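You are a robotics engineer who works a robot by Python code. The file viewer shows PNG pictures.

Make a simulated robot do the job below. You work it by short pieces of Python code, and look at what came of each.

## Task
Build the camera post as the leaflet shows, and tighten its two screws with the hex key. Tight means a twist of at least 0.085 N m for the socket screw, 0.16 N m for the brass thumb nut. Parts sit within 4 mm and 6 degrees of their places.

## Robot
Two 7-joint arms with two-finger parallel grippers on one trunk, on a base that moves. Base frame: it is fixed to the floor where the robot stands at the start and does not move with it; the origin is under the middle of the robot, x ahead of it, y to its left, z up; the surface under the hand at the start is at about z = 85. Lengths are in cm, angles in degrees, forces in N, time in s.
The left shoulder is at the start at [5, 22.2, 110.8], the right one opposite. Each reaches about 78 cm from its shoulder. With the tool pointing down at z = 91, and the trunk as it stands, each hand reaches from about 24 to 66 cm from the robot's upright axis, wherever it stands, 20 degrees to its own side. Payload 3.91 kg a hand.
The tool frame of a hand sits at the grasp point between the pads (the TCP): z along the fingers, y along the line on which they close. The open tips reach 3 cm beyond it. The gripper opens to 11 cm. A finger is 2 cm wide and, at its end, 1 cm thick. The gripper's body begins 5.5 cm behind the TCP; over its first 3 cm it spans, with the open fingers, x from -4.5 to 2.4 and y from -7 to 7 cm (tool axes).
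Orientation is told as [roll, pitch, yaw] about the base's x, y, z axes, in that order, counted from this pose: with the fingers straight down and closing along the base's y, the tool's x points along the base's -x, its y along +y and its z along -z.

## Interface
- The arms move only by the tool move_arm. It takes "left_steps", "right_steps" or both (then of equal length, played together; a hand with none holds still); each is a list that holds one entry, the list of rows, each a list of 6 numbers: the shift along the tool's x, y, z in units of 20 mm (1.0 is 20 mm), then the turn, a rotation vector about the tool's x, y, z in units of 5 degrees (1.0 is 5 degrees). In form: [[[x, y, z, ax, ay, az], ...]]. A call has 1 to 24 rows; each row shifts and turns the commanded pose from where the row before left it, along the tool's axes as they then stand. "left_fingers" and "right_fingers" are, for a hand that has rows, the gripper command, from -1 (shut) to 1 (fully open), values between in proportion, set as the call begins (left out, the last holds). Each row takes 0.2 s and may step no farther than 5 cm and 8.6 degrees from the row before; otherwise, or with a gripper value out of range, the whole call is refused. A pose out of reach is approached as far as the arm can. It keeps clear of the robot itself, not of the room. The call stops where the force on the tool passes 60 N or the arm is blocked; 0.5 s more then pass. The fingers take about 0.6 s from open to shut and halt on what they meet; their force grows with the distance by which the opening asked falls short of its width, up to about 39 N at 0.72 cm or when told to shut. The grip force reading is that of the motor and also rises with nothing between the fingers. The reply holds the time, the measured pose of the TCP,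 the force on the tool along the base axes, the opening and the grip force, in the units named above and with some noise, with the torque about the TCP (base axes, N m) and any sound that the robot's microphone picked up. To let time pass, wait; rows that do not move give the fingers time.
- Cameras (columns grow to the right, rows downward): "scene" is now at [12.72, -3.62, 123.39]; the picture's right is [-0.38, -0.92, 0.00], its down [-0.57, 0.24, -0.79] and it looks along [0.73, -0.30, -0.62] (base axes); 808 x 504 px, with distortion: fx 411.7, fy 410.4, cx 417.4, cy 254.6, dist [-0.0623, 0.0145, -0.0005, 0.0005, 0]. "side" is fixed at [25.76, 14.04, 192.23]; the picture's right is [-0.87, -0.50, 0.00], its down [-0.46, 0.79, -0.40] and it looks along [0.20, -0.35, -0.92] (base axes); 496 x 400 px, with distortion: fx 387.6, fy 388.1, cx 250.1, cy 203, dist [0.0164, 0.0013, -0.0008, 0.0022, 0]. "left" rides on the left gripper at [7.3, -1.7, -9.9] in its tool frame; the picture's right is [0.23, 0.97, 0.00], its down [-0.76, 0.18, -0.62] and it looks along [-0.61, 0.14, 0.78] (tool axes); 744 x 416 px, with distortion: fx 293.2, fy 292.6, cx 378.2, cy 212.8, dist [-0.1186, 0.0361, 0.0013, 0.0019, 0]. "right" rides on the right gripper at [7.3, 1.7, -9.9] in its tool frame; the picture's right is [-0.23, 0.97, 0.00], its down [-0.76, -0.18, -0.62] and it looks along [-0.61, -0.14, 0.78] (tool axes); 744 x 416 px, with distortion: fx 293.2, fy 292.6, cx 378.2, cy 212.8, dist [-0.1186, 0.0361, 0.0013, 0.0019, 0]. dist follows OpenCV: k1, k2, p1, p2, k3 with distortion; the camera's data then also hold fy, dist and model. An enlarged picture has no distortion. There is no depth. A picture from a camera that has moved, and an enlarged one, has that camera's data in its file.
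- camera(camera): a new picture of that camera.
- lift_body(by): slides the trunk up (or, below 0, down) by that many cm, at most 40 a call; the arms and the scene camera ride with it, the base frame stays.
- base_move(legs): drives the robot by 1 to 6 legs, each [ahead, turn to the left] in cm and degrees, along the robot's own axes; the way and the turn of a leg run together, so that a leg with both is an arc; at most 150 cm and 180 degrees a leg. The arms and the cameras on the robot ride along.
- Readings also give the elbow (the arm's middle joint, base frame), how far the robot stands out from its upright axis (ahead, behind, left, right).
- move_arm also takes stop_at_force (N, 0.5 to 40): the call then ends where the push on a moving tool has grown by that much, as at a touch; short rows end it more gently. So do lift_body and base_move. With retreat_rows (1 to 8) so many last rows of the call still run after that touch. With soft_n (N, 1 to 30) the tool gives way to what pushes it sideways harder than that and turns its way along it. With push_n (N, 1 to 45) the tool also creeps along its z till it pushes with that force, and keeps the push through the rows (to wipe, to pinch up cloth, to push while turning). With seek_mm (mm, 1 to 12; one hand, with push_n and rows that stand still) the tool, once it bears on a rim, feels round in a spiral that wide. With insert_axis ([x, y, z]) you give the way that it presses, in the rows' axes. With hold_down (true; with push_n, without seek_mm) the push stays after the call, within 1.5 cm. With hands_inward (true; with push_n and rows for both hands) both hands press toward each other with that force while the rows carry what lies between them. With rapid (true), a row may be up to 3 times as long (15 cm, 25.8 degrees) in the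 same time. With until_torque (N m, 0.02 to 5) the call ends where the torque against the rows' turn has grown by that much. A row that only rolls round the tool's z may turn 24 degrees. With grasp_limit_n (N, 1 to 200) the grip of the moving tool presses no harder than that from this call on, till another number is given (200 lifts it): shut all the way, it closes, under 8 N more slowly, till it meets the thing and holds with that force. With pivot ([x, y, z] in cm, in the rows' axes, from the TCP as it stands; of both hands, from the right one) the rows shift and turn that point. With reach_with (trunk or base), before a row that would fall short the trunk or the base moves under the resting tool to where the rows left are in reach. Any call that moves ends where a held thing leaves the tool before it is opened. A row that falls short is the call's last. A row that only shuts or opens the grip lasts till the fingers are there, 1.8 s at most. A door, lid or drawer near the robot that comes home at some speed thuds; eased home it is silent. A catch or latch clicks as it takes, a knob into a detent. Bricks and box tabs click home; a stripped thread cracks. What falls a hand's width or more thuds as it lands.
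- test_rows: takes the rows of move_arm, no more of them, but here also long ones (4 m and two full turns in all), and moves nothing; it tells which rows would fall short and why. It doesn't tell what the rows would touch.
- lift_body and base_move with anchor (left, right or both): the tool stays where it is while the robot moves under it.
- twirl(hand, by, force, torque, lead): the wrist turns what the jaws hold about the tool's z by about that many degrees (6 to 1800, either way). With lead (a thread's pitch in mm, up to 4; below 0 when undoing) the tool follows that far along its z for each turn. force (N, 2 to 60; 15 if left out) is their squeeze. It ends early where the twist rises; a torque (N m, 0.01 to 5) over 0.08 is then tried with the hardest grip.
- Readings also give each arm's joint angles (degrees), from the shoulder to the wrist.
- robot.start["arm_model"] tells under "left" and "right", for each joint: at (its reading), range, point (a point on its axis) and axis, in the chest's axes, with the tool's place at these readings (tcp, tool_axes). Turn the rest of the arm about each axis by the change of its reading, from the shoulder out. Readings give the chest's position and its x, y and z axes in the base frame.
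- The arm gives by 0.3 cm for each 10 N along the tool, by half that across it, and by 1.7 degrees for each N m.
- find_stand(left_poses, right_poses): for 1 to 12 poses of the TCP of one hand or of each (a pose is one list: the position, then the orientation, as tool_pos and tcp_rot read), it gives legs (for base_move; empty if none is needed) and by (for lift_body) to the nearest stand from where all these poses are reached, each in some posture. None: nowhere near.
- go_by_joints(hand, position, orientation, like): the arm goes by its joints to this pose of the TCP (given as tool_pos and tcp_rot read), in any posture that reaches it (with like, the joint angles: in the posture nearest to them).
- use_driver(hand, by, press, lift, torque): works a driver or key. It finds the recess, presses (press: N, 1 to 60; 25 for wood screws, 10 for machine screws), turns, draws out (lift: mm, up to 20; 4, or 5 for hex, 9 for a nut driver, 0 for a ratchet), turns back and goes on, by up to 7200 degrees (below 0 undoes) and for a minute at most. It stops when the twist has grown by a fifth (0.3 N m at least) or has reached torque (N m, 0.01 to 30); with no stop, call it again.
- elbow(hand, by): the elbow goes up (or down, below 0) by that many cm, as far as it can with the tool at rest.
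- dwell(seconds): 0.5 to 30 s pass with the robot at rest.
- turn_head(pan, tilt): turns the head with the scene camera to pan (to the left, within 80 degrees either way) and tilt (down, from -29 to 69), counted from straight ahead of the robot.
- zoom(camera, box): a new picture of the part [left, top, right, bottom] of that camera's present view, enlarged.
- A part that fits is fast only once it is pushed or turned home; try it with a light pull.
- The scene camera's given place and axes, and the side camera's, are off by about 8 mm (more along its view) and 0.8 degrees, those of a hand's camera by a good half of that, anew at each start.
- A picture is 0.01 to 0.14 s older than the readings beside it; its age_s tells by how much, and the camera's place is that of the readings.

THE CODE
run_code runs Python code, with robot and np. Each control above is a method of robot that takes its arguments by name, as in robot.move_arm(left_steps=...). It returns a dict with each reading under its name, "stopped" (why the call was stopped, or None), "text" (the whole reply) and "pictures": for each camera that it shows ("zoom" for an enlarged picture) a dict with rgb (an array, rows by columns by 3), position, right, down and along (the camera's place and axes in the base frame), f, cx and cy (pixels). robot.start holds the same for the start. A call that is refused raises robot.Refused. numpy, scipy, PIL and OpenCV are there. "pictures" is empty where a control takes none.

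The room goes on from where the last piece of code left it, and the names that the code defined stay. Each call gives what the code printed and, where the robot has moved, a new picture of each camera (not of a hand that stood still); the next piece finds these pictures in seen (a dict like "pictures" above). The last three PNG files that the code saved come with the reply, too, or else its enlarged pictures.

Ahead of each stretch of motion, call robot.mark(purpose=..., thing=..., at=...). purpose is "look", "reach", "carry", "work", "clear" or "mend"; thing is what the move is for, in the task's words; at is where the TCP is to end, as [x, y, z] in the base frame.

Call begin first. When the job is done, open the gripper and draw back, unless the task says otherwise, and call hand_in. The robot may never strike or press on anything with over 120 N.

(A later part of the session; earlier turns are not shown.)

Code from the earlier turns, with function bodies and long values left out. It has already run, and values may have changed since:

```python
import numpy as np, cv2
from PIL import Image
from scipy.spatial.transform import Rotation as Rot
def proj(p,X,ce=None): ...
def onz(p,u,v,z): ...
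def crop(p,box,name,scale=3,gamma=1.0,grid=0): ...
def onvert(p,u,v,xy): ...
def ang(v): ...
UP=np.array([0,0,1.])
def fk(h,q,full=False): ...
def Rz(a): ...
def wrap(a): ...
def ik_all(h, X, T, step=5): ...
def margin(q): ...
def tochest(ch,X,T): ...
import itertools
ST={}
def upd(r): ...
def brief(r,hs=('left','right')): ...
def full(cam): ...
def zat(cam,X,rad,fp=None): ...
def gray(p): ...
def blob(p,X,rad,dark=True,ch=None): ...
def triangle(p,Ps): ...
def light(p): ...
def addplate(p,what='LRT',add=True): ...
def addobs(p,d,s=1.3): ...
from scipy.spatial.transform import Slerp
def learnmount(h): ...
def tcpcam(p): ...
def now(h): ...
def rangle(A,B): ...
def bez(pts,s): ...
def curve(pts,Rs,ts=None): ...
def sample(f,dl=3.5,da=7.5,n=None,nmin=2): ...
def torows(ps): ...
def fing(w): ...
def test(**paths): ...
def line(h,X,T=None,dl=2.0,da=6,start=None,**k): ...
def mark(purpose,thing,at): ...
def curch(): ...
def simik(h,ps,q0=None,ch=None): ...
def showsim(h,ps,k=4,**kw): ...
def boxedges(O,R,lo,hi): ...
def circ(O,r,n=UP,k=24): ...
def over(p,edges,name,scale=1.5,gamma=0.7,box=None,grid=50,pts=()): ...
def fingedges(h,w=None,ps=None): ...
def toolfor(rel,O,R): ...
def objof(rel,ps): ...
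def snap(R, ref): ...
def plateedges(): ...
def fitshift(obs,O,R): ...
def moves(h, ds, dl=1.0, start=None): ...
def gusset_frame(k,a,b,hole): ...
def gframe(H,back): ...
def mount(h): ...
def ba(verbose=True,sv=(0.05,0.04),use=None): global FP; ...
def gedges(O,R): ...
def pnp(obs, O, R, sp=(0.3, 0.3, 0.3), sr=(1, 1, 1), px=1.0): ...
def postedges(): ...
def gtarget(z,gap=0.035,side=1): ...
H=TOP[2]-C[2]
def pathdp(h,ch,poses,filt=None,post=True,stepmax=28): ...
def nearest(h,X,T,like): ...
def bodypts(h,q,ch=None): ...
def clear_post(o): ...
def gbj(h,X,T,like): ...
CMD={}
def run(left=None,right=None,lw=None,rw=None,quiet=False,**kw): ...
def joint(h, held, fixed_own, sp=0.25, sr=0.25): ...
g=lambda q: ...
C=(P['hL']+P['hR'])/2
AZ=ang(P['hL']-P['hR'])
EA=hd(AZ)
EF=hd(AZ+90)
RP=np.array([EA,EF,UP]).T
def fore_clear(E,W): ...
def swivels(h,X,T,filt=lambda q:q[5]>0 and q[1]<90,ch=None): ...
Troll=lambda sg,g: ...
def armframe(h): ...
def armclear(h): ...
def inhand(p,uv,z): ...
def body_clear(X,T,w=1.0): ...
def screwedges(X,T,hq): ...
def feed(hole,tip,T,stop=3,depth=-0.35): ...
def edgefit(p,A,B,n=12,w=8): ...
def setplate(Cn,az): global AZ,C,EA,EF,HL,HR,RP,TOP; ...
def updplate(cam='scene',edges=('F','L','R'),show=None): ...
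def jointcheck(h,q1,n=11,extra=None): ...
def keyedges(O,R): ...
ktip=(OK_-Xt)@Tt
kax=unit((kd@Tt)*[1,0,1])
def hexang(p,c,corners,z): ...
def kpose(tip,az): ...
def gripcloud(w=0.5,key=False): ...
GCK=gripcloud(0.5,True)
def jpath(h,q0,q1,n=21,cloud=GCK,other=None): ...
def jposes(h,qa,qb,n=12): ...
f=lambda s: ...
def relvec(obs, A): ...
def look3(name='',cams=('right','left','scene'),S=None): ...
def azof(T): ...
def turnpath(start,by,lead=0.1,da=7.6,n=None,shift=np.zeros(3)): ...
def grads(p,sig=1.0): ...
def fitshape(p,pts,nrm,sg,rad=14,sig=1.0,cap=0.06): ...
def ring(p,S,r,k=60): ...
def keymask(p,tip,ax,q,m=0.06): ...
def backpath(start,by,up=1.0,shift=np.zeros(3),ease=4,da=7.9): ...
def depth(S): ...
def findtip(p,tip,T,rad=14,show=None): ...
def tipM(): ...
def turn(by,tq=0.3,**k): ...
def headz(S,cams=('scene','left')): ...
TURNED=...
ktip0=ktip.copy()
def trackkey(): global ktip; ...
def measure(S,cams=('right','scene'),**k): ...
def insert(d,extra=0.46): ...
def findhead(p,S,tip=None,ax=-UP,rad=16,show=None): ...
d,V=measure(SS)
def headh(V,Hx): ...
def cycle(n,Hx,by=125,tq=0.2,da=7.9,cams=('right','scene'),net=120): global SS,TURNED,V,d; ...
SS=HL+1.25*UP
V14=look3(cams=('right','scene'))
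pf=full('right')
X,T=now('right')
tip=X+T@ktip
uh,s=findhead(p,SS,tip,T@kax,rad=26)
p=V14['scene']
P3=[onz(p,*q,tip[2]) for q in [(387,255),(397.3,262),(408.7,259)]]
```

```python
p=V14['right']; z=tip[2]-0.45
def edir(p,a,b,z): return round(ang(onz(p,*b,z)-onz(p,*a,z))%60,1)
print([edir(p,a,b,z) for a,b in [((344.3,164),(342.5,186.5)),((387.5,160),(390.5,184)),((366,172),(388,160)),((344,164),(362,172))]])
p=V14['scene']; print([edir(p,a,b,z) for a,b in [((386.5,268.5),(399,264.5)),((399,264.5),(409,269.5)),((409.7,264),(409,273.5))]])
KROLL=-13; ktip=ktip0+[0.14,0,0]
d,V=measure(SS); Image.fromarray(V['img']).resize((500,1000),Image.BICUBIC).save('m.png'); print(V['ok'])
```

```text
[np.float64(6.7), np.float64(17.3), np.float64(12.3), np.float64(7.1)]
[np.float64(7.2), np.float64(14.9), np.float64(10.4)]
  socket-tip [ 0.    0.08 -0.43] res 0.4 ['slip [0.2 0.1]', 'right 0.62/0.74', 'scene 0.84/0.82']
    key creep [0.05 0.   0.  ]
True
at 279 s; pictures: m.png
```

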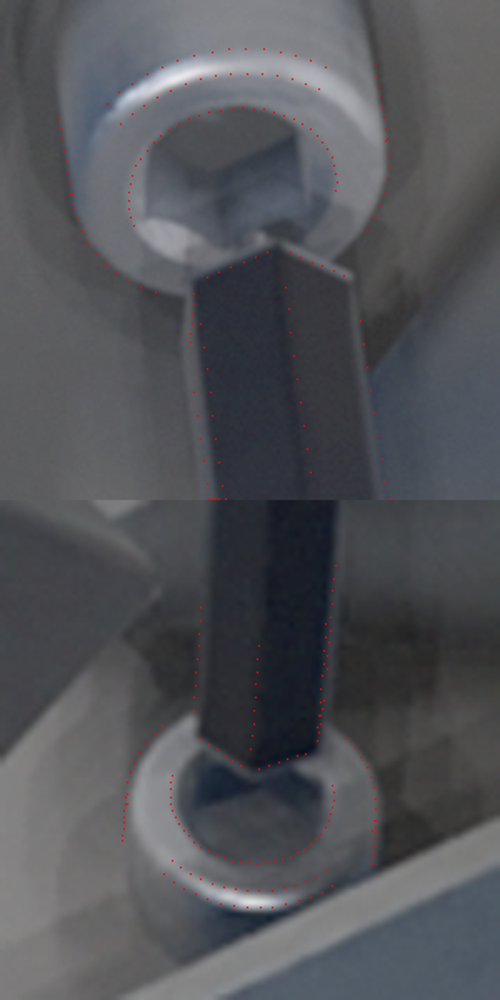

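```python
def insert2(d,rot=0,extra=0.46,f=6):
    X,T=CMD['right']; tip=X+T@ktip; R=Rz(np.radians(rot))@T; dh=d.copy(); dh[2]=0; tot=-d[2]+extra; a=max(0.05,-d[2]-0.25); n=4
    ps=[(X,T)]+[(tip+dh-UP*(a+(tot-a)*i/n)-R@ktip,R) for i in range(n+1)]
    r=run(right=ps,stop_at_force=f,quiet=True)
    dp,lat,s,p=depth(None); print('  insert: depth %.2f lat %.2f score %.2f F'%(dp,lat,s),np.round(np.array(ST['right_wrist_force'])@RP,1),'M',np.round(tipM()@RP,2),'stop',r['stopped'])
    return dp,r
mark('work','left socket screw',CMD['right'][0])
dp,r=insert2(d,3,extra=0.62,f=10)
if dp>0.26:
    r=turn(-52,tq=0.17,da=2.3); print(r['text'])
    V15=look3(cams=('right',)); pf=full('right'); crop(pf,(300,60,520,290),'a.png',4,0.6,20)
```

```text
insert: depth 0.36 lat 0.01 score 0.82 F [-0.2  0.6  5.3] M [0.01 0.07 0.01] stop None
t 289.0 stopped stopped in row 24 (right hand): the torque grew by the amount asked; the commanded pose is now the measured one
  right [40.22, -33.21, 95.48] [1.1, -32.9, -141.3] F [0.0, -1.2, 1.0] M [-0.14, -0.04, 0.09] open 0.4 38.9 q [92.7, 8.4, -113.9, 79.7, -83.9, 100.3, -0.5]
   ["right joints allow a turn about the tool's z of: [170.0, -170.0]", 'stopped in row 24 (right hand): the torque grew by the amount asked; the commanded pose is now the measured one']
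  turn to 40.6 F [-0.8 -0.9  1. ] M at tip [-0.06 -0.02  0.08] open 0.4 stop stopped in row 24 (right hand): the torque grew by the amount asked; the commanded pose is now the measured one t 289.0
time: 289.0
left_tool_pos: [54.77, 5.13, 124.25]
left_tcp_rot: [-0.2, 65.0, 65.2]
left_wrist_force: [-0.1, 0.7, 0.7]
left_ft_torque: [0.03, -0.02, 0.0]
left_opening: 5.0
left_grasp_force: 0.1
left_joint angles: [67.3, 89.4, -46.7, 103.2, -26.1, 81.1, -63.0]
left_elbow: [41.77, 38.73, 121.61]
right_tool_pos: [40.22, -33.21, 95.48]
right_tcp_rot: [1.1, -32.9, -141.3]
right_wrist_force: [0.0, -1.2, 1.0]
right_ft_torque: [-0.14, -0.04, 0.09]
right_opening: 0.4
right_grasp_force: 38.9
right_joint angles: [92.7, 8.4, -113.9, 79.7, -83.9, 100.3, -0.5]
right_elbow: [26.17, -41.35, 122.48]
right joints allow a turn about the tool's z of: [170.0, -170.0]
trunk travel left (down, up): [-45.9, 2.4]
robot x, y, heading: [8.74, -2.5, -30.7]
stands out: [50.9, 29.3, 57.3, 31.6]
chest position: [8.8, -2.4, 121.71]
chest axes: [[0.8592, -0.5116, 0.0], [0.5116, 0.8592, 0.0001], [-0.0001, -0.0001, 1.0]]
head pan, tilt: [-13.0, 45.7]
stopped in row 24 (right hand): the torque grew by the amount asked; the commanded pose is now the measured one
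at 289 s; pictures: scene, right, side, right.png, a.png
```

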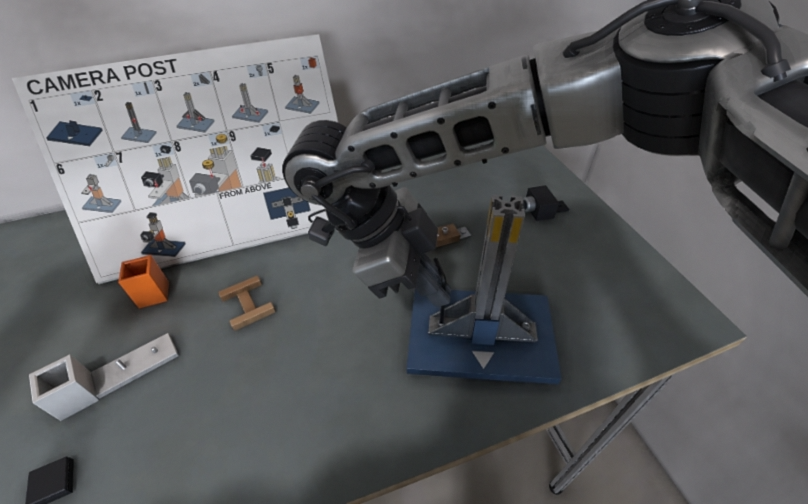

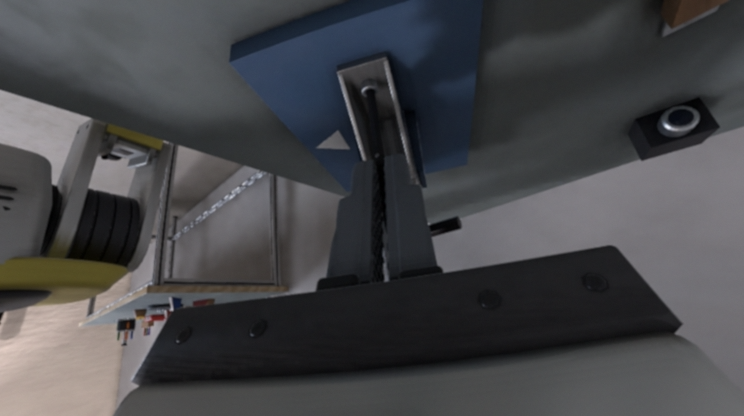

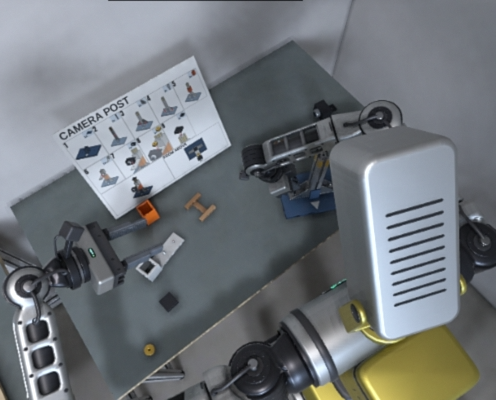

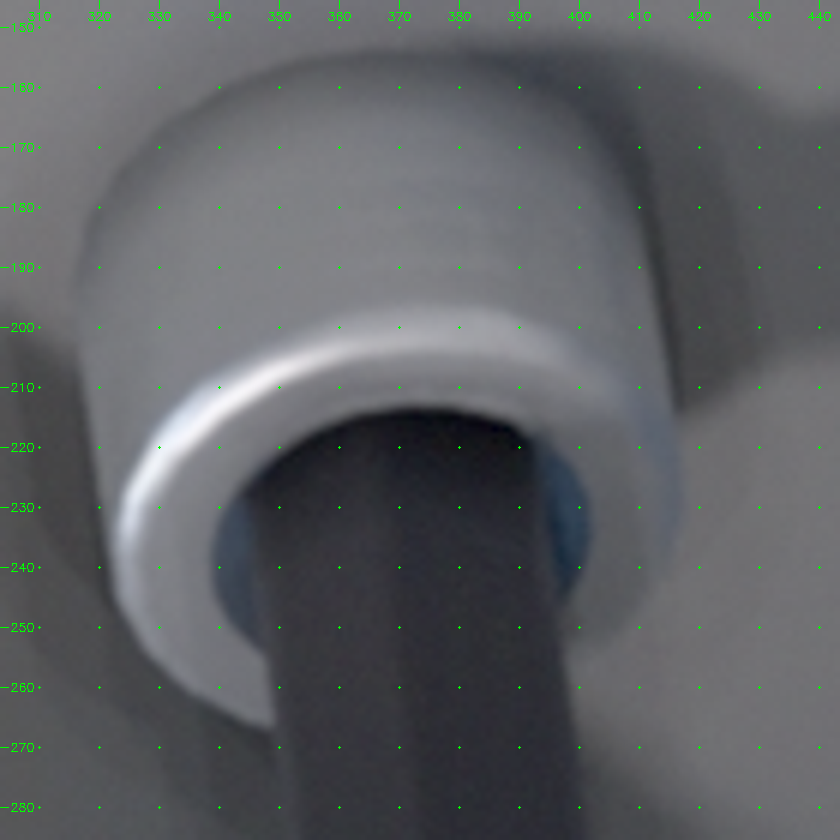

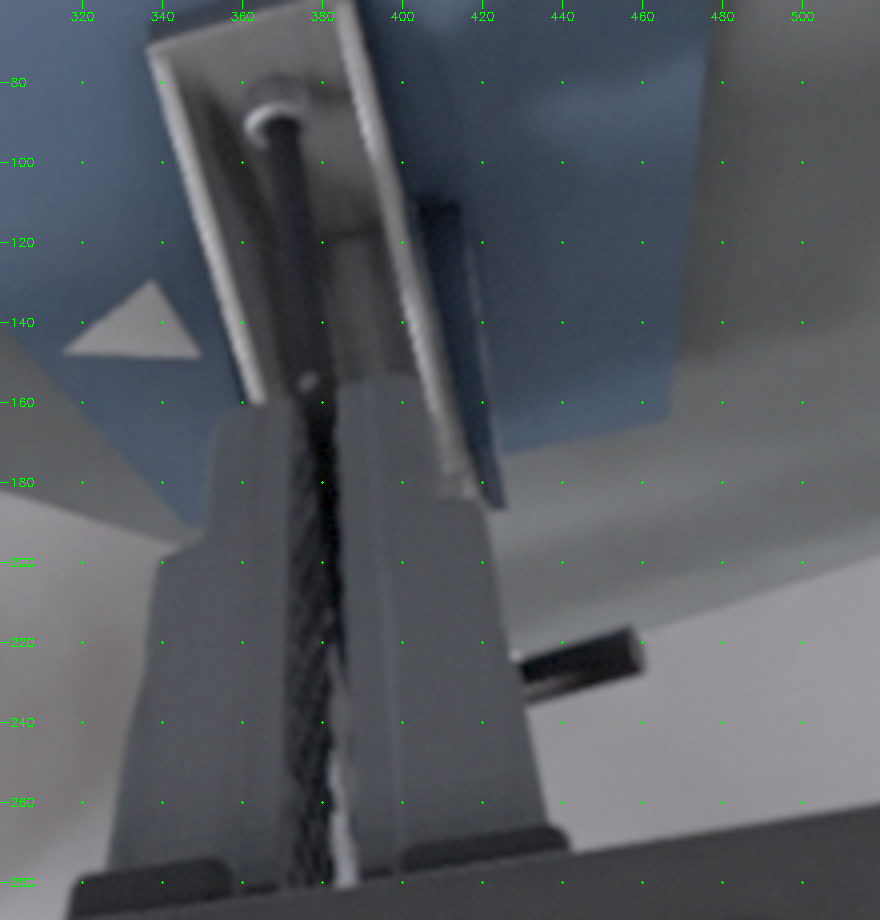

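```python
def meanM(n=3):
    Ms=[tipM()];Fs=[ST['right_wrist_force']]
    for i in range(n-1):
        upd(robot.dwell(seconds=0.5)); Ms.append(tipM()); Fs.append(ST['right_wrist_force'])
    print('  M at tip',np.round(np.array(Ms)[:,2],3),'F',np.round(np.mean(Fs,0),1)); return np.mean(Ms,0)[2]
X,T=CMD['right']
ps=turnpath((X,T),-6,lead=0,n=6,shift=-0.08*UP)
r=run(right=ps,until_torque=0.11); print(azof(now('right')[1])); meanM(3)
updplate()
pf=full('right'); crop(pf,(300,60,520,290),'a.png',4,0.6,20)
```

```text
t 291.0 stopped stopped in row 5 (right hand): the torque grew by the amount asked; the commanded pose is now the measured one
  right [40.42, -33.39, 95.47] [0.9, -33.1, -145.4] F [1.0, 0.1, 0.2] M [0.03, 0.08, 0.01] open 0.4 39.1 q [92.2, 8.3, -113.5, 77.4, -82.3, 101.1, 1.5]
   ["right joints allow a turn about the tool's z of: [170.0, -170.0]", 'stopped in row 5 (right hand): the torque grew by the amount asked; the commanded pose is now the measured one']
36.20870323606847
  M at tip [0.   0.04 0.1 ] F [-0.2  0.1 -0.4]
plate shift [0.02 0.   0.12] tri res [ 0.79 -0.62 -0.06  0.07 -0.14 -0.15] edge med 0.7324985966342998
at 292 s; pictures: scene, right, side, a.png
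```

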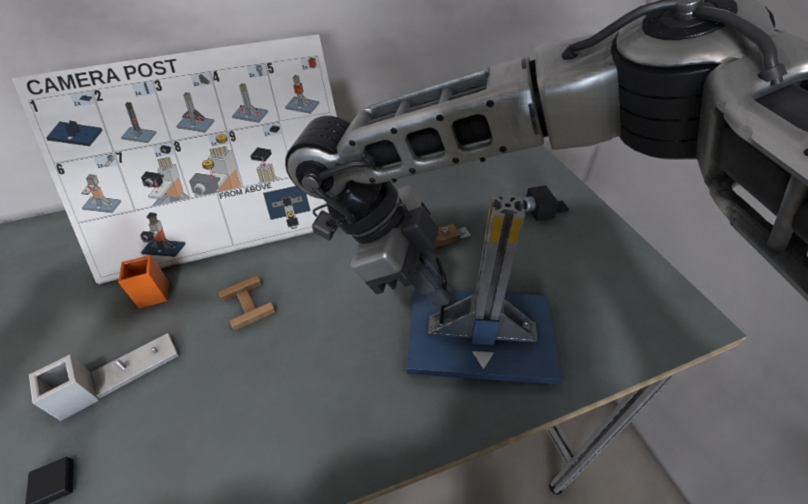

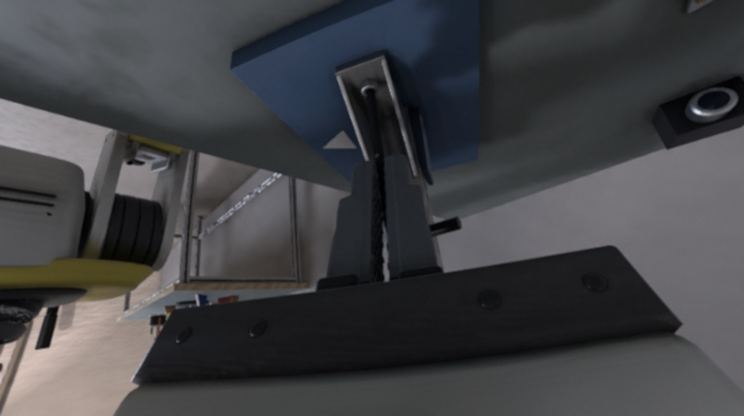

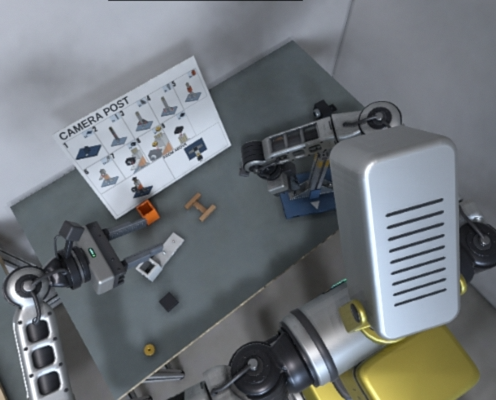

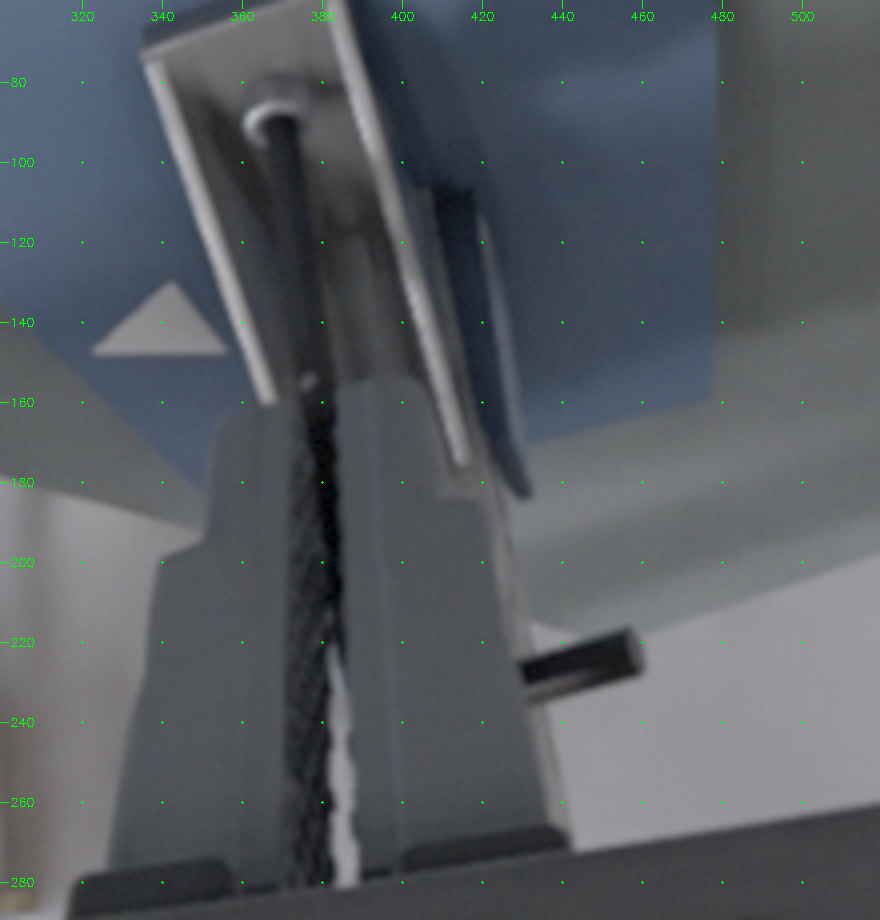

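```python
X,T=CMD['right']
ps=turnpath((X,T),-6,lead=0,n=4,shift=-0.12*UP)
r=run(right=ps,until_torque=0.35); print(azof(now('right')[1])); meanM(4)
updplate()
pf=full('right'); crop(pf,(300,60,520,290),'a.png',4,0.6,20)
```

```text
t 293.2 stopped None
  right [40.46, -33.33, 95.49] [0.7, -33.2, -151.4] F [-1.6, -1.4, 0.2] M [-0.05, 0.1, 0.14] open 0.4 38.8 q [91.4, 8.5, -112.8, 74.5, -80.1, 101.9, 4.6]
   ["right joints allow a turn about the tool's z of: [170.0, -170.0]"]
   actual-cmd [0.23 0.   0.11] [ 0.18  0.17 -0.19]
29.799415214853294
  M at tip [0.13 0.14 0.08 0.04] F [-1.5 -1.6  0. ]
plate shift [-0.01 -0.01  0.03] tri res [ 0.76 -0.38 -0.03  0.11 -0.07 -0.07] edge med 0.762278717999233
at 295 s; pictures: scene, right, side, a.png
```

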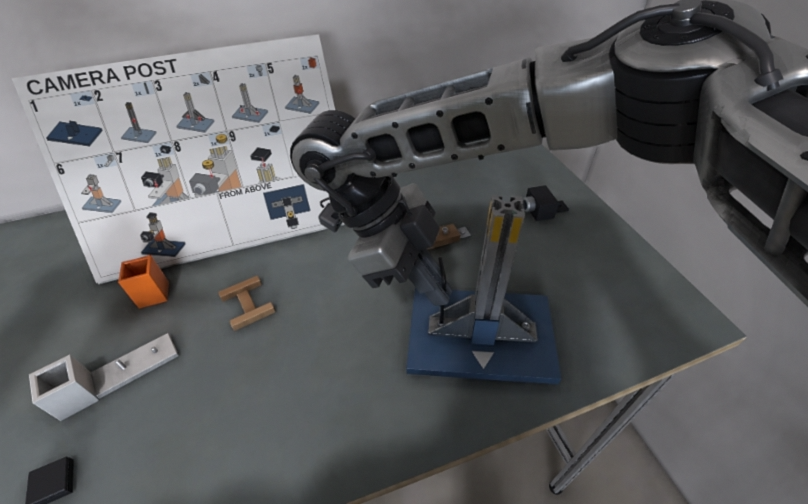

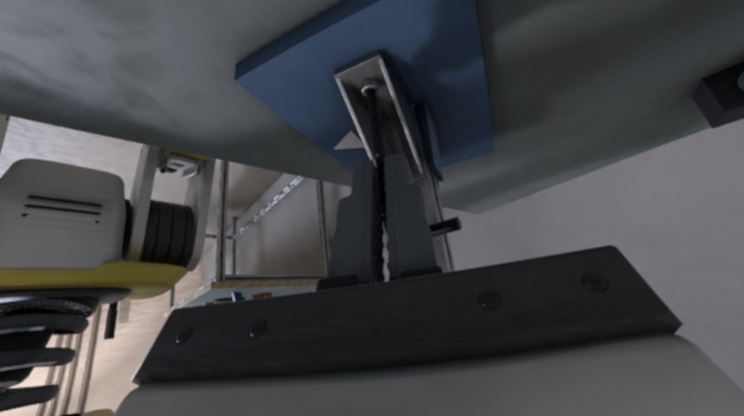

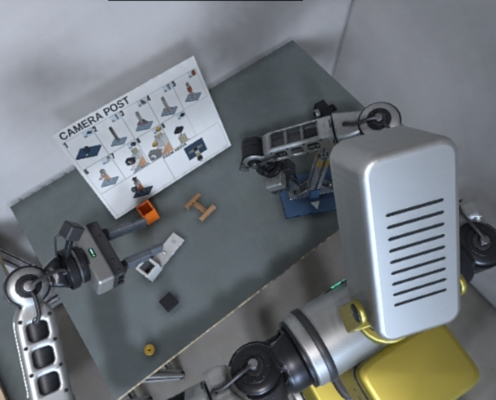

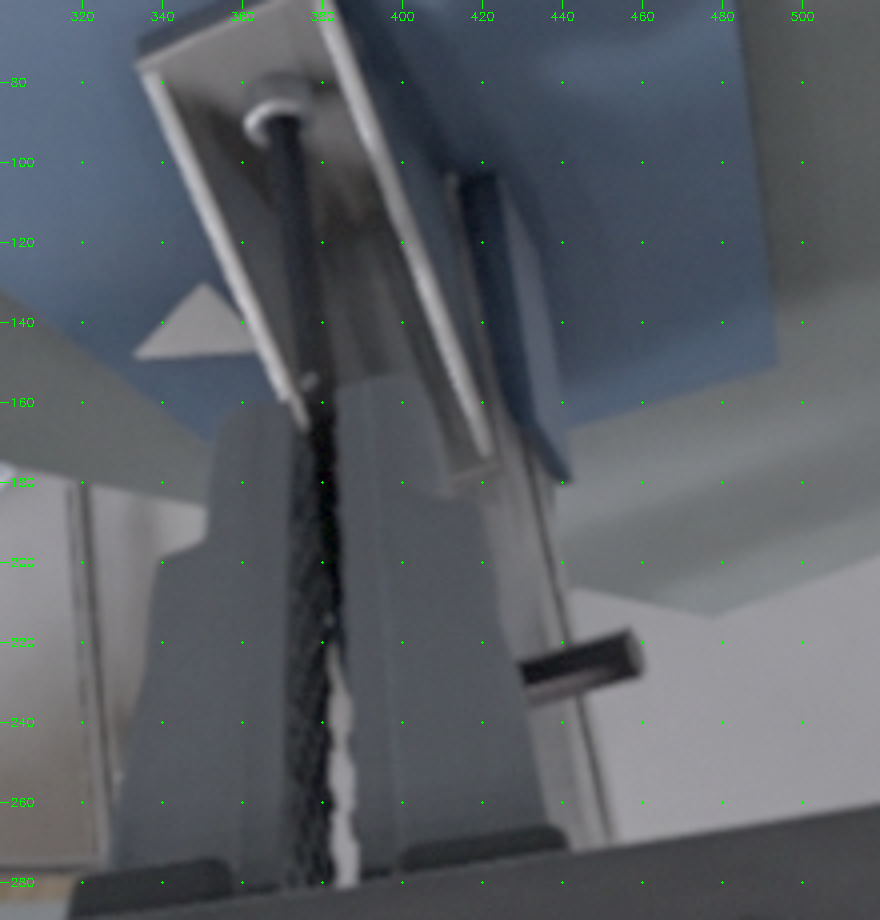

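```python
X,T=CMD['right']
ps=turnpath((X,T),-12,lead=0,n=6,shift=-0.15*UP+0.08*EA)
r=run(right=ps,until_torque=0.3); print(azof(now('right')[1])); meanM(2)
updplate()
pf=full('right'); crop(pf,(300,60,520,290),'a.png',4,0.6,20)
```

```text
t 296.1 stopped None
  right [40.51, -33.68, 95.5] [0.8, -33.5, -163.2] F [-1.3, -1.7, 5.3] M [-0.04, 0.31, 0.19] open 0.4 39.0 q [90.1, 9.0, -111.5, 69.9, -76.3, 102.8, 11.3]
   ["right joints allow a turn about the tool's z of: [170.0, -180.0]"]
   actual-cmd [ 0.15 -0.01  0.22] [0.27 0.26 0.16]
18.14721711651817
  M at tip [0.17 0.13] F [-2.6 -1.5  4.8]
plate shift [ 0.    0.   -0.06] tri res [ 0.63 -0.41 -0.03  0.03 -0.18 -0.05] edge med 0.6695764915836934
at 297 s; pictures: scene, right, side, a.png
```

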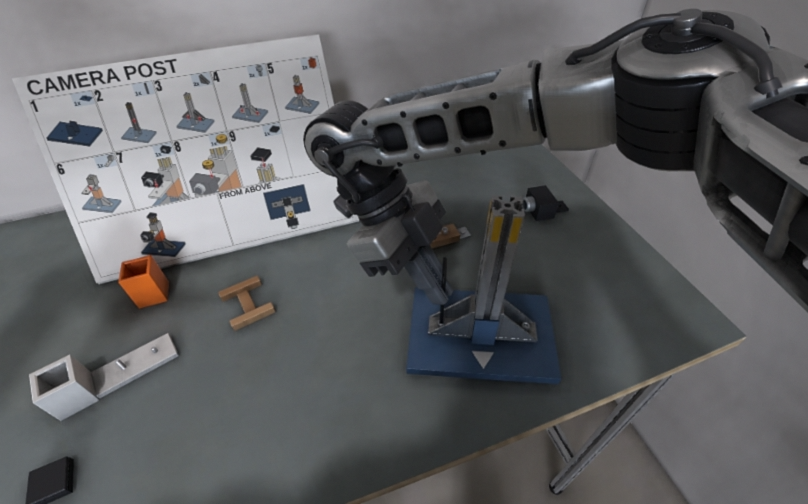

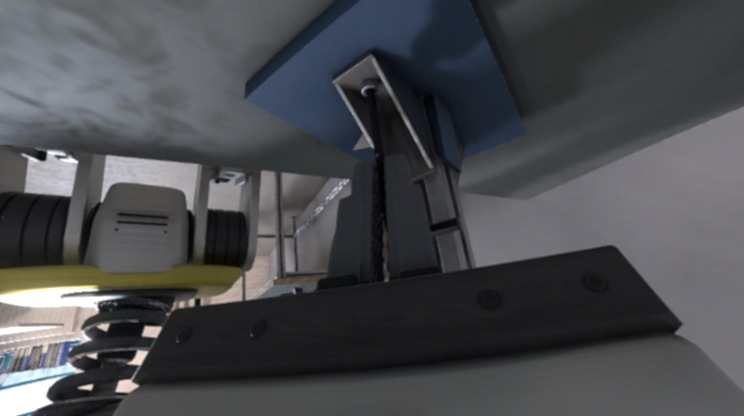

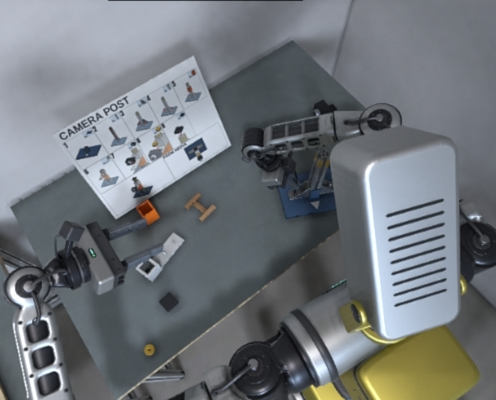

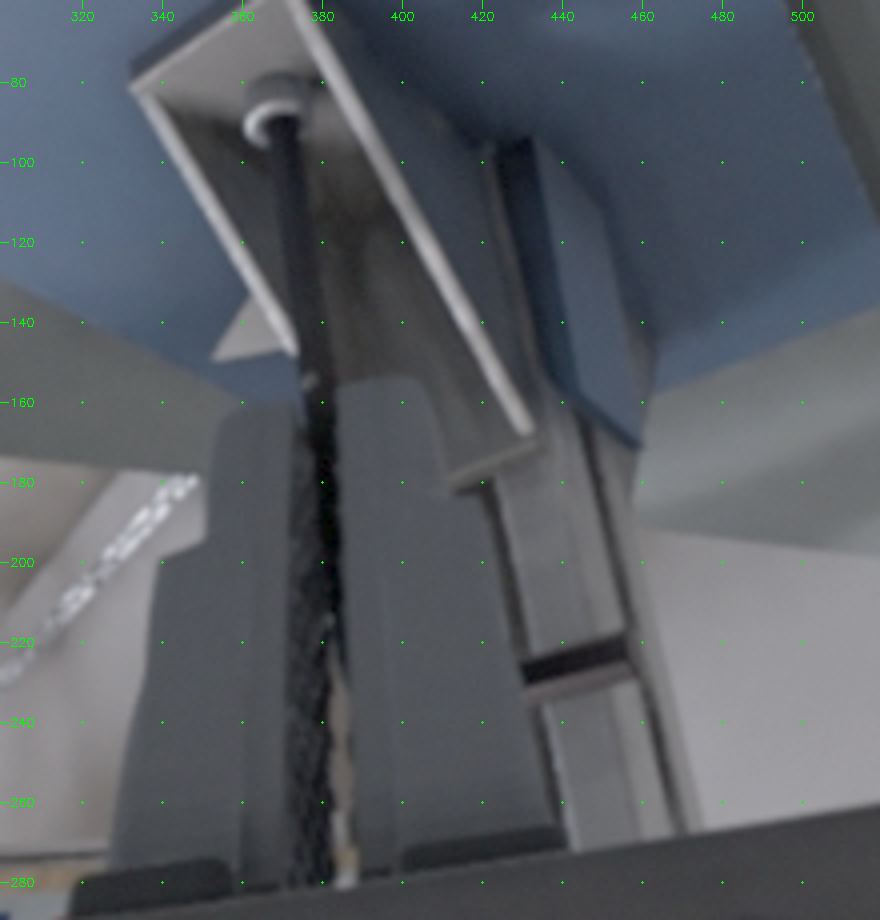

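```python
SR=HR+1.6*UP
for phi in (86,56,26,-4,-40,-60,-84):
    Xk,Tk=kpose(SR-0.4*UP,AZ+180+phi); print('phi',phi,'body %.1f'%body_clear(Xk,Tk))
    ch=curch()
    for q,E,W in ik_all('right',*tochest(ch,Xk,Tk),step=20):
        if q[1]<110 and margin(q)>4:
            Eb=ch[0]+ch[1]@E;Wb=ch[0]+ch[1]@W
            if Eb[2]>98: print('    ',np.round(q).astype(int),'elbow',np.round(Eb),'post %.1f'%fore_clear(Eb,Wb))
```

```text
phi 86 body 1.3
     [ 104   39 -132   84  134  -79 -133] elbow [ 13. -51. 126.] post 12.0
     [ 104   39 -132   84  -46   79   47] elbow [ 13. -51. 126.] post 12.0
     [  89   45 -107   84  118  -90 -125] elbow [ 11. -52. 121.] post 11.9
     [  89   45 -107   84  -62   90   55] elbow [ 11. -52. 121.] post 11.9
     [  70   46  -78   84  104 -102 -120] elbow [  9. -52. 114.] post 11.7
     [ 70  46 -78  84 -76 102  60] elbow [  9. -52. 114.] post 11.7
phi 56 body 2.5
     [ 111   47 -142   92  143  -63 -114] elbow [  9. -52. 128.] post 13.9
     [ 111   47 -142   92  -37   63   66] elbow [  9. -52. 128.] post 13.9
     [  93   55 -113   92  125  -74 -103] elbow [  6. -54. 122.] post 13.9
     [  93   55 -113   92  -55   74   77] elbow [  6. -54. 122.] post 13.9
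     [ 68  57 -78  92 110 -87 -97] elbow [  4. -53. 115.] post 13.9
     [ 68  57 -78  92 -70  87  83] elbow [  4. -53. 115.] post 13.9
     [  47   50  -47   92   96 -101  -93] elbow [  4. -51. 109.] post 13.9
     [ 47  50 -47  92 -84 101  87] elbow [  4. -51. 109.] post 13.9
phi 26 body 3.9
     [ 101   65 -123  105  123  -55  -78] elbow [  0. -54. 123.] post 15.5
     [ 101   65 -123  105  -57   55  102] elbow [  0. -54. 123.] post 15.5
     [ 62  68 -74 105 107 -70 -70] elbow [ -2. -53. 116.] post 15.5
     [ 62  68 -74 105 -73  70 110] elbow [ -2. -53. 116.] post 15.5
     [ 33  58 -36 105  95 -85 -67] elbow [ -2. -51. 109.] post 15.5
     [ 33  58 -36 105 -85  85 113] elbow [ -2. -51. 109.] post 15.5
     [  23   44  -15  105   83 -101  -67] elbow [ -0. -47. 102.] post 15.5
     [ 23  44 -15 105 -97 101 113] elbow [ -0. -47. 102.] post 15.5
phi -4 body 4.9
     [ 110   73 -133  119  104  -38  -37] elbow [ -4. -53. 124.] post 16.2
     [ 110   73 -133  119  -76   38  143] elbow [ -4. -53. 124.] post 16.2
     [ 45  75 -60 119  91 -55 -34] elbow [ -7. -52. 116.] post 16.2
     [ 45  75 -60 119 -89  55 146] elbow [ -7. -52. 116.] post 16.2
     [ 15  62 -21 119  82 -73 -35] elbow [ -7. -49. 108.] post 16.2
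     [ 15  62 -21 119 -98  73 145] elbow [ -7. -49. 108.] post 16.2
     [  9  45  -5 119  73 -90 -39] elbow [ -5. -45. 101.] post 16.2
     [   9   45   -5  119 -107   90  141] elbow [ -5. -45. 101.] post 16.2
phi -40 body 3.3
     [ 106   75 -132  133   53  -41   40] elbow [ -5. -53. 123.] post 14.9
     [ 106   75 -132  133 -127   41 -140] elbow [ -5. -53. 123.] post 14.9
     [ 32  75 -51 133  55 -56  25] elbow [ -8. -51. 115.] post 14.9
     [  32   75  -51  133 -125   56 -155] elbow [ -8. -51. 115.] post 14.9
     [  5  60 -17 133  53 -71  13] elbow [ -8. -48. 106.] post 14.9
     [   5   60  -17  133 -127   71 -167] elbow [ -8. -48. 106.] post 14.9
     [  0  42  -4 133  48 -86   2] elbow [ -7. -42. 100.] post 14.9
phi -60 body 2.4
     [  95   70 -121  138   39  -57   72] elbow [ -2. -54. 122.] post 13.7
     [  95   70 -121  138 -141   57 -108] elbow [ -2. -54. 122.] post 13.7
     [ 39  70 -59 138  40 -69  55] elbow [ -5. -52. 113.] post 13.7
     [  39   70  -59  138 -140   69 -125] elbow [ -5. -52. 113.] post 13.7
     [ 11  56 -26 138  37 -81  40] elbow [ -6. -47. 105.] post 13.7
     [  11   56  -26  138 -143   81 -140] elbow [ -6. -47. 105.] post 13.7
     [  2  39 -12 138  32 -92  24] elbow [ -5. -41.  98.] post 13.7
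     [   2   39  -12  138 -148   92 -156] elbow [ -5. -41.  98.] post 13.7
phi -84 body 1.4
     [ 111   49 -140  138   39  -67  115] elbow [  7. -53. 128.] post 12.1
     [ 111   49 -140  138 -141   67  -65] elbow [  7. -53. 128.] post 12.1
     [  85   60 -110  138   37  -79   99] elbow [  3. -54. 120.] post 12.1
     [  85   60 -110  138 -143   79  -81] elbow [  3. -54. 120.] post 12.1
     [ 48  60 -70 138  32 -90  84] elbow [ -0. -52. 111.] post 12.1
     [  48   60  -70  138 -148   90  -96] elbow [ -0. -52. 111.] post 12.1
     [ 22  49 -40 138  24 -99  67] elbow [ -2. -47. 103.] post 12.1
     [  22   49  -40  138 -156   99 -113] elbow [ -2. -47. 103.] post 12.1
at 297 s; pictures: none, as the robot has not moved
```

```python
Xc,Tc=CMD['right']; tip0=Xc+Tc@ktip
qn=np.array(ST['right_joint angles'],float)
def chk(h,ps,q0=None,cloud=GCK,k=2):
    o=simik(h,ps,q0=q0); ch=curch(); out=[]
    for i,((q,e,E),(X,T)) in enumerate(zip(o,ps)):
        x,t,pts,axs=fk(h,q,True); W=ch[0]+ch[1]@pts[5]; c=X+cloud@T.T; dd=(c-C)@RP
        dp=np.linalg.norm(np.maximum(np.abs(dd-[0,0,H/2])-[1.5,1.5,H/2],0),axis=1).min(); out.append((dp,fore_clear(E,W),c[:,2].min(),e))
        if k and (i%k==0 or i==len(ps)-1): print('  ',i,np.round(q).astype(int),'err %.1f'%e,'tcp',np.round(X),'E',np.round(E),'post %.1f fore %.1f zmin %.1f'%out[-1][:3])
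    return np.array(out),o[-1][0]
XA,TA=kpose(tip0+6*UP-3*EF+2*EA,0); qA=nearest('right',XA,TA,qn+[10,0,-15,0,10,-10,0])
XB,TB=kpose(SR+5*UP-3*EF-2*EA,287); qB=nearest('right',XB,TB,np.array([105,50,-132,92,135,-67,-110]))
print(np.round(qA),np.round(qB))
j=jpath('right',qA,qB,n=13); print(np.round(j,1))
for q in np.linspace(qA,qB,13):
    x,t=fk('right',q)[:2]; print(np.round(curch()[1]@t[:,2],2),end=' ')
```

```text
[ 100.    4. -123.   55.  -55.  102.   12.] [ 110.   48. -130.   83.  138.  -82. -119.]
[[ 33.4   4.7  14.3  93.2  44.1 -35.1 101.3]
 [ 32.9   7.7  14.2  93.1  46.9 -31.2 100.8]
 [ 31.3  10.2  14.4  96.4  50.9 -28.4 102.6]
 [ 31.3  11.8  14.6 101.8  55.6 -28.2 105.8]
 [ 32.3  13.7  14.9 106.4  59.9 -31.1 109.3]
 [ 36.2  13.6  15.2 108.   62.9 -36.7 111.7]
 [ 41.3  13.4  15.6 108.3  63.6 -43.8 112. ]
 [ 46.6  13.5  16.  107.1  61.6 -50.6 110.1]
 [ 50.6  14.1  16.5 103.2  57.2 -55.4 106.6]
 [ 53.1  13.7  17.1  97.3  51.1 -57.1 102.5]
 [ 54.4  11.2  17.7  92.5  44.3 -55.6  99.6]
 [ 54.4   8.5  18.2  90.8  37.7 -51.5  98.9]
 [ 53.2   4.5  18.9  93.1  32.  -46.6 101.2]]
[-0.53 -0.   -0.85] [-0.33  0.34 -0.88] [-0.05  0.6  -0.8 ] [ 0.26  0.73 -0.63] [ 0.57  0.69 -0.45] [ 0.8   0.5  -0.33] [ 0.92  0.22 -0.31] [ 0.91 -0.04 -0.41] [ 0.77 -0.21 -0.6 ] [ 0.55 -0.23 -0.8 ] [ 0.29 -0.08 -0.95] [ 0.04  0.2  -0.98] [-0.16  0.51 -0.85]
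at 297 s; pictures: none, as the robot has not moved
```

```python
def polypath(pl):
    n=len(pl)-1
    def f(s):
        i=min(int(s*n),n-1); fr=s*n-i
        return pl[i][0]*(1-fr)+pl[i+1][0]*fr,Slerp([0,1],Rot.from_matrix([pl[i][1],pl[i+1][1]]))(fr).as_matrix()
    return f
pj=jposes('right',qA,qB,60)
ps=sample(polypath(pj),3.8,7.8); print(len(ps))
o,qe=chk('right',ps,q0=qA,k=2)
```

```text
34
   0 [ 101    3 -124   55  -54  102   12] err 0.0 tcp [ 44. -35. 101.] E [ 27. -39. 126.] post 4.7 fore 14.5 zmin 93.2
   2 [ 100    6 -123   56  -49   96    7] err 0.0 tcp [ 45. -33. 101.] E [ 26. -40. 126.] post 6.7 fore 14.2 zmin 92.6
   4 [  98    9 -117   57  -44   88    3] err 0.0 tcp [ 47. -31. 101.] E [ 25. -42. 125.] post 7.8 fore 13.8 zmin 93.2
   6 [  96   13 -111   59  -40   80   -1] err 0.0 tcp [ 50. -29. 102.] E [ 24. -43. 124.] post 9.5 fore 13.4 zmin 95.2
   8 [  93   17 -105   60  -37   70   -5] err 0.0 tcp [ 53. -28. 104.] E [ 23. -45. 123.] post 10.8 fore 13.0 zmin 98.5
   10 [ 90  20 -99  62 -34  59  -7] err 0.0 tcp [ 56. -28. 106.] E [ 22. -46. 122.] post 12.1 fore 12.7 zmin 102.5
   12 [ 88  23 -95  64 -33  47  -9] err 0.0 tcp [ 59. -31. 109.] E [ 21. -47. 121.] post 13.5 fore 12.7 zmin 106.0
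   14 [ 87  26 -93  66 -33  33  -7] err 0.0 tcp [ 62. -35. 111.] E [ 19. -48. 120.] post 13.6 fore 13.0 zmin 107.7
   16 [ 90  29 -97  68 -35  18   0] err 0.0 tcp [ 64. -40. 112.] E [ 18. -49. 121.] post 13.5 fore 13.9 zmin 108.3
   18 [ 100   30 -116   70  -35    4   16] err 0.0 tcp [ 63. -46. 112.] E [ 18. -49. 125.] post 13.4 fore 15.4 zmin 108.0
   20 [ 113   24 -143   72  -21   -4   28] err 0.0 tcp [ 61. -52. 109.] E [ 18. -47. 131.] post 13.6 fore 16.4 zmin 106.5
   22 [ 123   18 -147   78    4   -1   22] err 14.9 tcp [ 57. -56. 106.] E [ 19. -44. 136.] post 14.2 fore 18.9 zmin 102.7
   24 [ 116   29 -147   76  -76   24   92] err 0.0 tcp [ 52. -57. 103.] E [ 16. -48. 132.] post 13.8 fore 17.1 zmin 97.7
   26 [ 109   39 -130   78  -78   46   86] err 0.0 tcp [ 46. -56. 100.] E [ 13. -51. 128.] post 11.9 fore 17.5 zmin 93.6
   28 [ 106   44 -124   79  -71   61   79] err 0.0 tcp [ 41. -54.  99.] E [ 11. -52. 127.] post 10.2 fore 17.9 zmin 91.2
   30 [ 105   47 -122   81  -61   72   72] err 0.0 tcp [ 37. -51.  99.] E [  9. -53. 126.] post 7.9 fore 18.4 zmin 90.9
   32 [ 104   50 -120   83  -51   83   66] err 0.0 tcp [ 33. -47. 101.] E [  8. -53. 126.] post 4.9 fore 18.8 zmin 92.5
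   33 [ 103   51 -119   83  -49   85   65] err 0.0 tcp [ 32. -47. 101.] E [  7. -53. 125.] post 4.5 fore 18.9 zmin 93.1
at 297 s; pictures: none, as the robot has not moved
```

```python
from scipy.interpolate import CubicSpline
def jspline(h,Q,ts=None,n=80):
    cs=CubicSpline(np.linspace(0,1,len(Q)) if ts is None else ts,np.array(Q),bc_type='natural'); ch=curch(); out=[]
    for s in np.linspace(0,1,n+1):
        x,t=fk(h,cs(s))[:2]; out.append((ch[0]+ch[1]@x,ch[1]@t))
    return out
res=[]
for j5a,j5m,j5b,b6 in itertools.product((-30,-10),(0,15,30),(35,55,75),(40,55)):
    Q=[]
    for s,j5,j6 in ((0,qA[4],qA[5]),(.28,j5a,b6+5),(.5,j5m,0),(.72,j5b,-b6),(1,qB[4],qB[5])):
        q=qA+s*(qB-qA); q[4]=j5; q[5]=j6; q[6]=qA[6]+(qB[6]-qA[6])*(j5-qA[4])/(qB[4]-qA[4]); Q.append(q)
    pj=jspline('right',Q,[0,.28,.5,.72,1]); ps=sample(polypath(pj),3.8,7.8)
    o,qe=chk('right',ps,q0=qA,k=0); res.append(((j5a,j5m,j5b,b6),len(ps),np.round(qe).astype(int),o[:,3].max().round(1),o[:,:3].min(0).round(1)))
for r_ in res: print(*r_)
```

```text
(-30, 0, 35, 40) 37 [  98   53 -110   83  127  -89 -113] 0.0 [ 4.5 13.6 90.7]
(-30, 0, 35, 55) 40 [  95   53 -106   83  125  -90 -112] 0.0 [ 4.5 13.7 90.9]
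(-30, 0, 55, 40) 35 [  99   52 -113   83  128  -88 -114] 0.0 [ 4.5 13.6 90.6]
(-30, 0, 55, 55) 38 [  97   53 -108   83  126  -89 -112] 0.0 [ 4.5 13.7 90.9]
(-30, 0, 75, 40) 34 [ 101   52 -115   83  129  -87 -114] 0.0 [ 4.5 13.6 90.7]
(-30, 0, 75, 55) 36 [  98   52 -111   83  127  -88 -113] 0.0 [ 4.5 13.8 90.8]
(-30, 15, 35, 40) 37 [  97   53 -110   83  126  -89 -113] 0.0 [ 4.5 13.4 90.7]
(-30, 15, 35, 55) 41 [  95   53 -106   83  125  -90 -112] 0.0 [ 4.5 13.5 90.9]
(-30, 15, 55, 40) 35 [  99   52 -112   83  128  -88 -113] 0.4 [ 4.5 13.5 90.6]
(-30, 15, 55, 55) 38 [  97   53 -108   83  126  -89 -112] 0.0 [ 4.5 13.6 90.9]
(-30, 15, 75, 40) 33 [ 101   52 -115   83  129  -87 -114] 1.7 [ 4.5 13.5 90.7]
(-30, 15, 75, 55) 36 [  99   52 -111   83  127  -88 -113] 0.3 [ 4.5 13.6 90.8]
(-30, 30, 35, 40) 38 [  97   53 -109   83  126  -89 -113] 0.8 [ 4.5 13.2 90.7]
(-30, 30, 35, 55) 41 [  95   53 -105   83  124  -90 -112] 1.0 [ 4.5 13.2 90.9]
(-30, 30, 55, 40) 36 [  99   52 -112   83  127  -88 -113] 2.3 [ 4.5 13.3 90.6]
(-30, 30, 55, 55) 39 [  96   53 -108   83  126  -89 -112] 1.6 [ 4.5 13.3 90.9]
(-30, 30, 75, 40) 34 [ 101   52 -115   83  129  -87 -114] 4.8 [ 4.5 13.4 90.6]
(-30, 30, 75, 55) 36 [  98   52 -111   83  127  -88 -113] 3.0 [ 4.5 13.4 90.8]
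(-10, 0, 35, 40) 39 [  98   53 -110   83  127  -88 -113] 0.0 [ 4.5 13.  90.7]
(-10, 0, 35, 55) 43 [  95   53 -106   83  125  -90 -112] 0.0 [ 4.5 13.2 90.9]
(-10, 0, 55, 40) 37 [  99   52 -113   83  128  -88 -114] 0.0 [ 4.5 13.  90.6]
(-10, 0, 55, 55) 41 [  97   53 -108   83  126  -89 -112] 0.0 [ 4.5 13.2 90.9]
(-10, 0, 75, 40) 36 [ 101   52 -115   83  129  -87 -114] 0.0 [ 4.5 13.  90.7]
(-10, 0, 75, 55) 39 [  98   52 -111   83  127  -88 -113] 0.0 [ 4.5 13.2 90.8]
(-10, 15, 35, 40) 39 [  97   53 -110   83  127  -89 -113] 0.0 [ 4.5 13.  90.7]
(-10, 15, 35, 55) 42 [  95   53 -106   83  125  -90 -112] 0.0 [ 4.5 13.2 90.9]
(-10, 15, 55, 40) 37 [  99   52 -112   83  128  -88 -113] 0.0 [ 4.5 13.  90.6]
(-10, 15, 55, 55) 40 [  97   53 -108   83  126  -89 -112] 0.0 [ 4.5 13.2 90.9]
(-10, 15, 75, 40) 35 [ 101   52 -115   83  129  -87 -114] 1.0 [ 4.5 13.  90.7]
(-10, 15, 75, 55) 38 [  99   52 -111   83  127  -88 -113] 0.0 [ 4.5 13.2 90.8]
(-10, 30, 35, 40) 39 [  97   53 -109   83  126  -89 -113] 0.3 [ 4.5 12.9 90.7]
(-10, 30, 35, 55) 43 [  95   53 -105   83  124  -90 -112] 0.2 [ 4.5 13.  90.9]
(-10, 30, 55, 40) 37 [  99   52 -112   83  128  -88 -113] 1.6 [ 4.5 12.9 90.6]
(-10, 30, 55, 55) 40 [  96   53 -108   83  126  -89 -112] 0.4 [ 4.5 13.  90.9]
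(-10, 30, 75, 40) 35 [ 101   52 -115   83  129  -87 -114] 3.8 [ 4.5 13.  90.6]
(-10, 30, 75, 55) 38 [  98   52 -111   83  127  -88 -113] 2.0 [ 4.5 13.1 90.8]
at 297 s; pictures: none, as the robot has not moved
```

```python
p=zat('scene',[SR],0.8); V16={'scene':p}; uh,s=findhead(p,SR); print(uh,s,onvert(p,*uh,HR)-C[2]*UP)
u,v=np.round(uh).astype(int); crop(p,(u-35,v-30,u+35,v+35),'a.png',13,0.7,5)
```

```text
[402.41 250.89] 0.7677869879780388 [ 30.98 -41.54   1.65]
at 297 s; pictures: a.png
```

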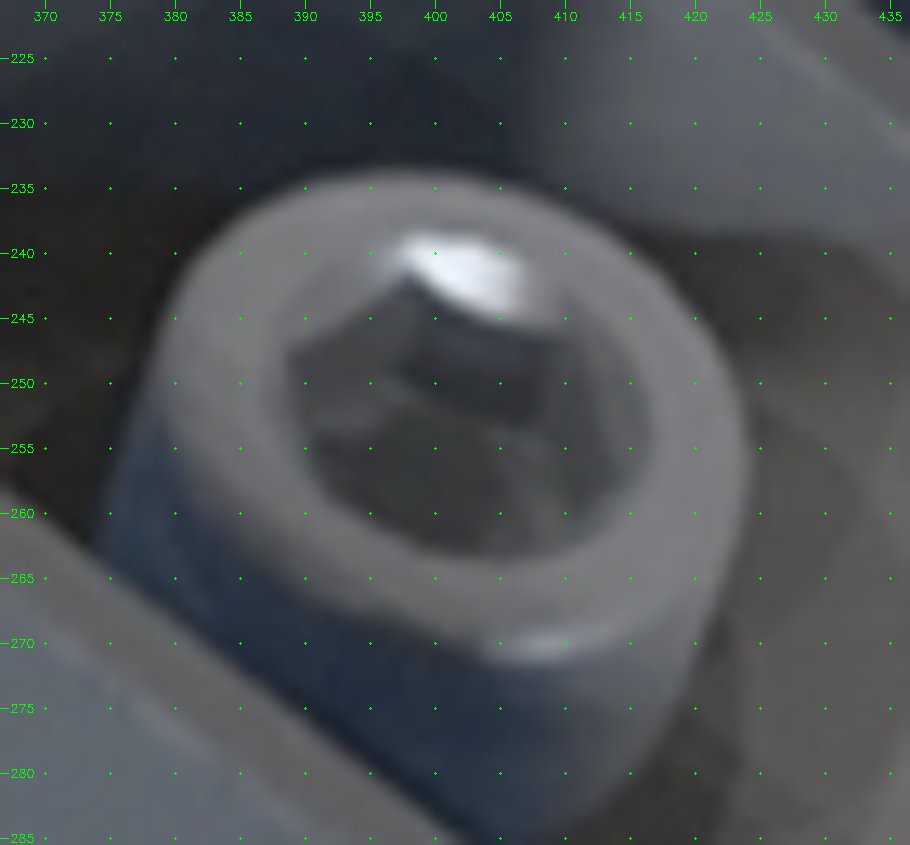

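```python
z=C[2]+1.6
print(hexang(p,(402.4,251.8),[(388.7,247.5),(398,241.5),(409.5,246.3)],z),[edir(p,a,b,z) for a,b in [((388.7,247.5),(398,241.5)),((398,241.5),(409.5,246.3)),((397,249.5),(408,253.7)),((389.5,254.5),(397,249.5))]])
Xc,Tc=CMD['right']; tip0=Xc+Tc@ktip
ps=[(Xc,Tc)]
for dz,a,de in((0.2,3,0.08),(0.5,4.5,0.12),(0.9,5,0.12),(1.6,5,0.12),(2.6,5,0.3),(3.6,5,0.8)):
    R=Rz(np.radians(a))@Tc; ps.append((tip0+dz*UP+de*EA-R@ktip,R))
mark('carry','hex key',ps[-1][0])
r=run(right=ps)
X,T=now('right'); tip=X+T@ktip; p=zat('right',[tip],0.8)
for k in range(-40,-14,4):
    KROLL=k; u,s=findtip(p,tip,T,rad=14); print(k,round(s,2),np.round(u-proj(p,tip),1),end=' | ')
u,v=np.round(proj(p,tip)).astype(int); crop(p,(u-50,v-50,u+50,v+50),'a.png',8,0.6,10); V17={'right':p}
p=zat('scene',[SS],0.8); uh,s=findhead(p,SS); print(s,onvert(p,*uh,HL)-C[2]*UP)
p=zat('left',[SS],0.8); u,v=np.round(proj(p,SS)).astype(int); crop(p,(u-40,v-30,u+40,v+50),'b.png',9,0.6,10)
```

```text
[ 24.6 -33.8 -95.3] [24.6 26.2 24.7] [np.float64(0.3), np.float64(0.27), np.float64(0.23)]
25.164318833539266 [np.float64(20.5), np.float64(17.7), np.float64(20.1), np.float64(21.2)]
t 298.2 stopped None
  right [41.3, -33.16, 98.83] [0.6, -33.0, -158.5] F [-0.2, -0.1, -0.2] M [0.05, -0.03, -0.02] open 0.44 39.3 q [95.8, 7.7, -113.2, 72.1, -72.9, 103.4, 8.3]
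   ["right joints allow a turn about the tool's z of: [170.0, -180.0]"]
   actual-cmd [ 0.1  -0.06 -0.11] [ 0.09 -0.16 -0.21]
-40 0.43 [ -6. -15.] | -36 0.44 [-3.4 14.8] | -32 0.65 [ -9.4 -15. ] | -28 0.76 [ -9.6 -15. ] | -24 0.79 [-10.2 -15. ] | -20 0.76 [-10.6 -15. ] | -16 0.69 [-10.6 -15. ] | 0.8545386087565953 [ 39.18 -34.18   1.13]
at 298 s; pictures: scene, right, side, a.png, b.png
```

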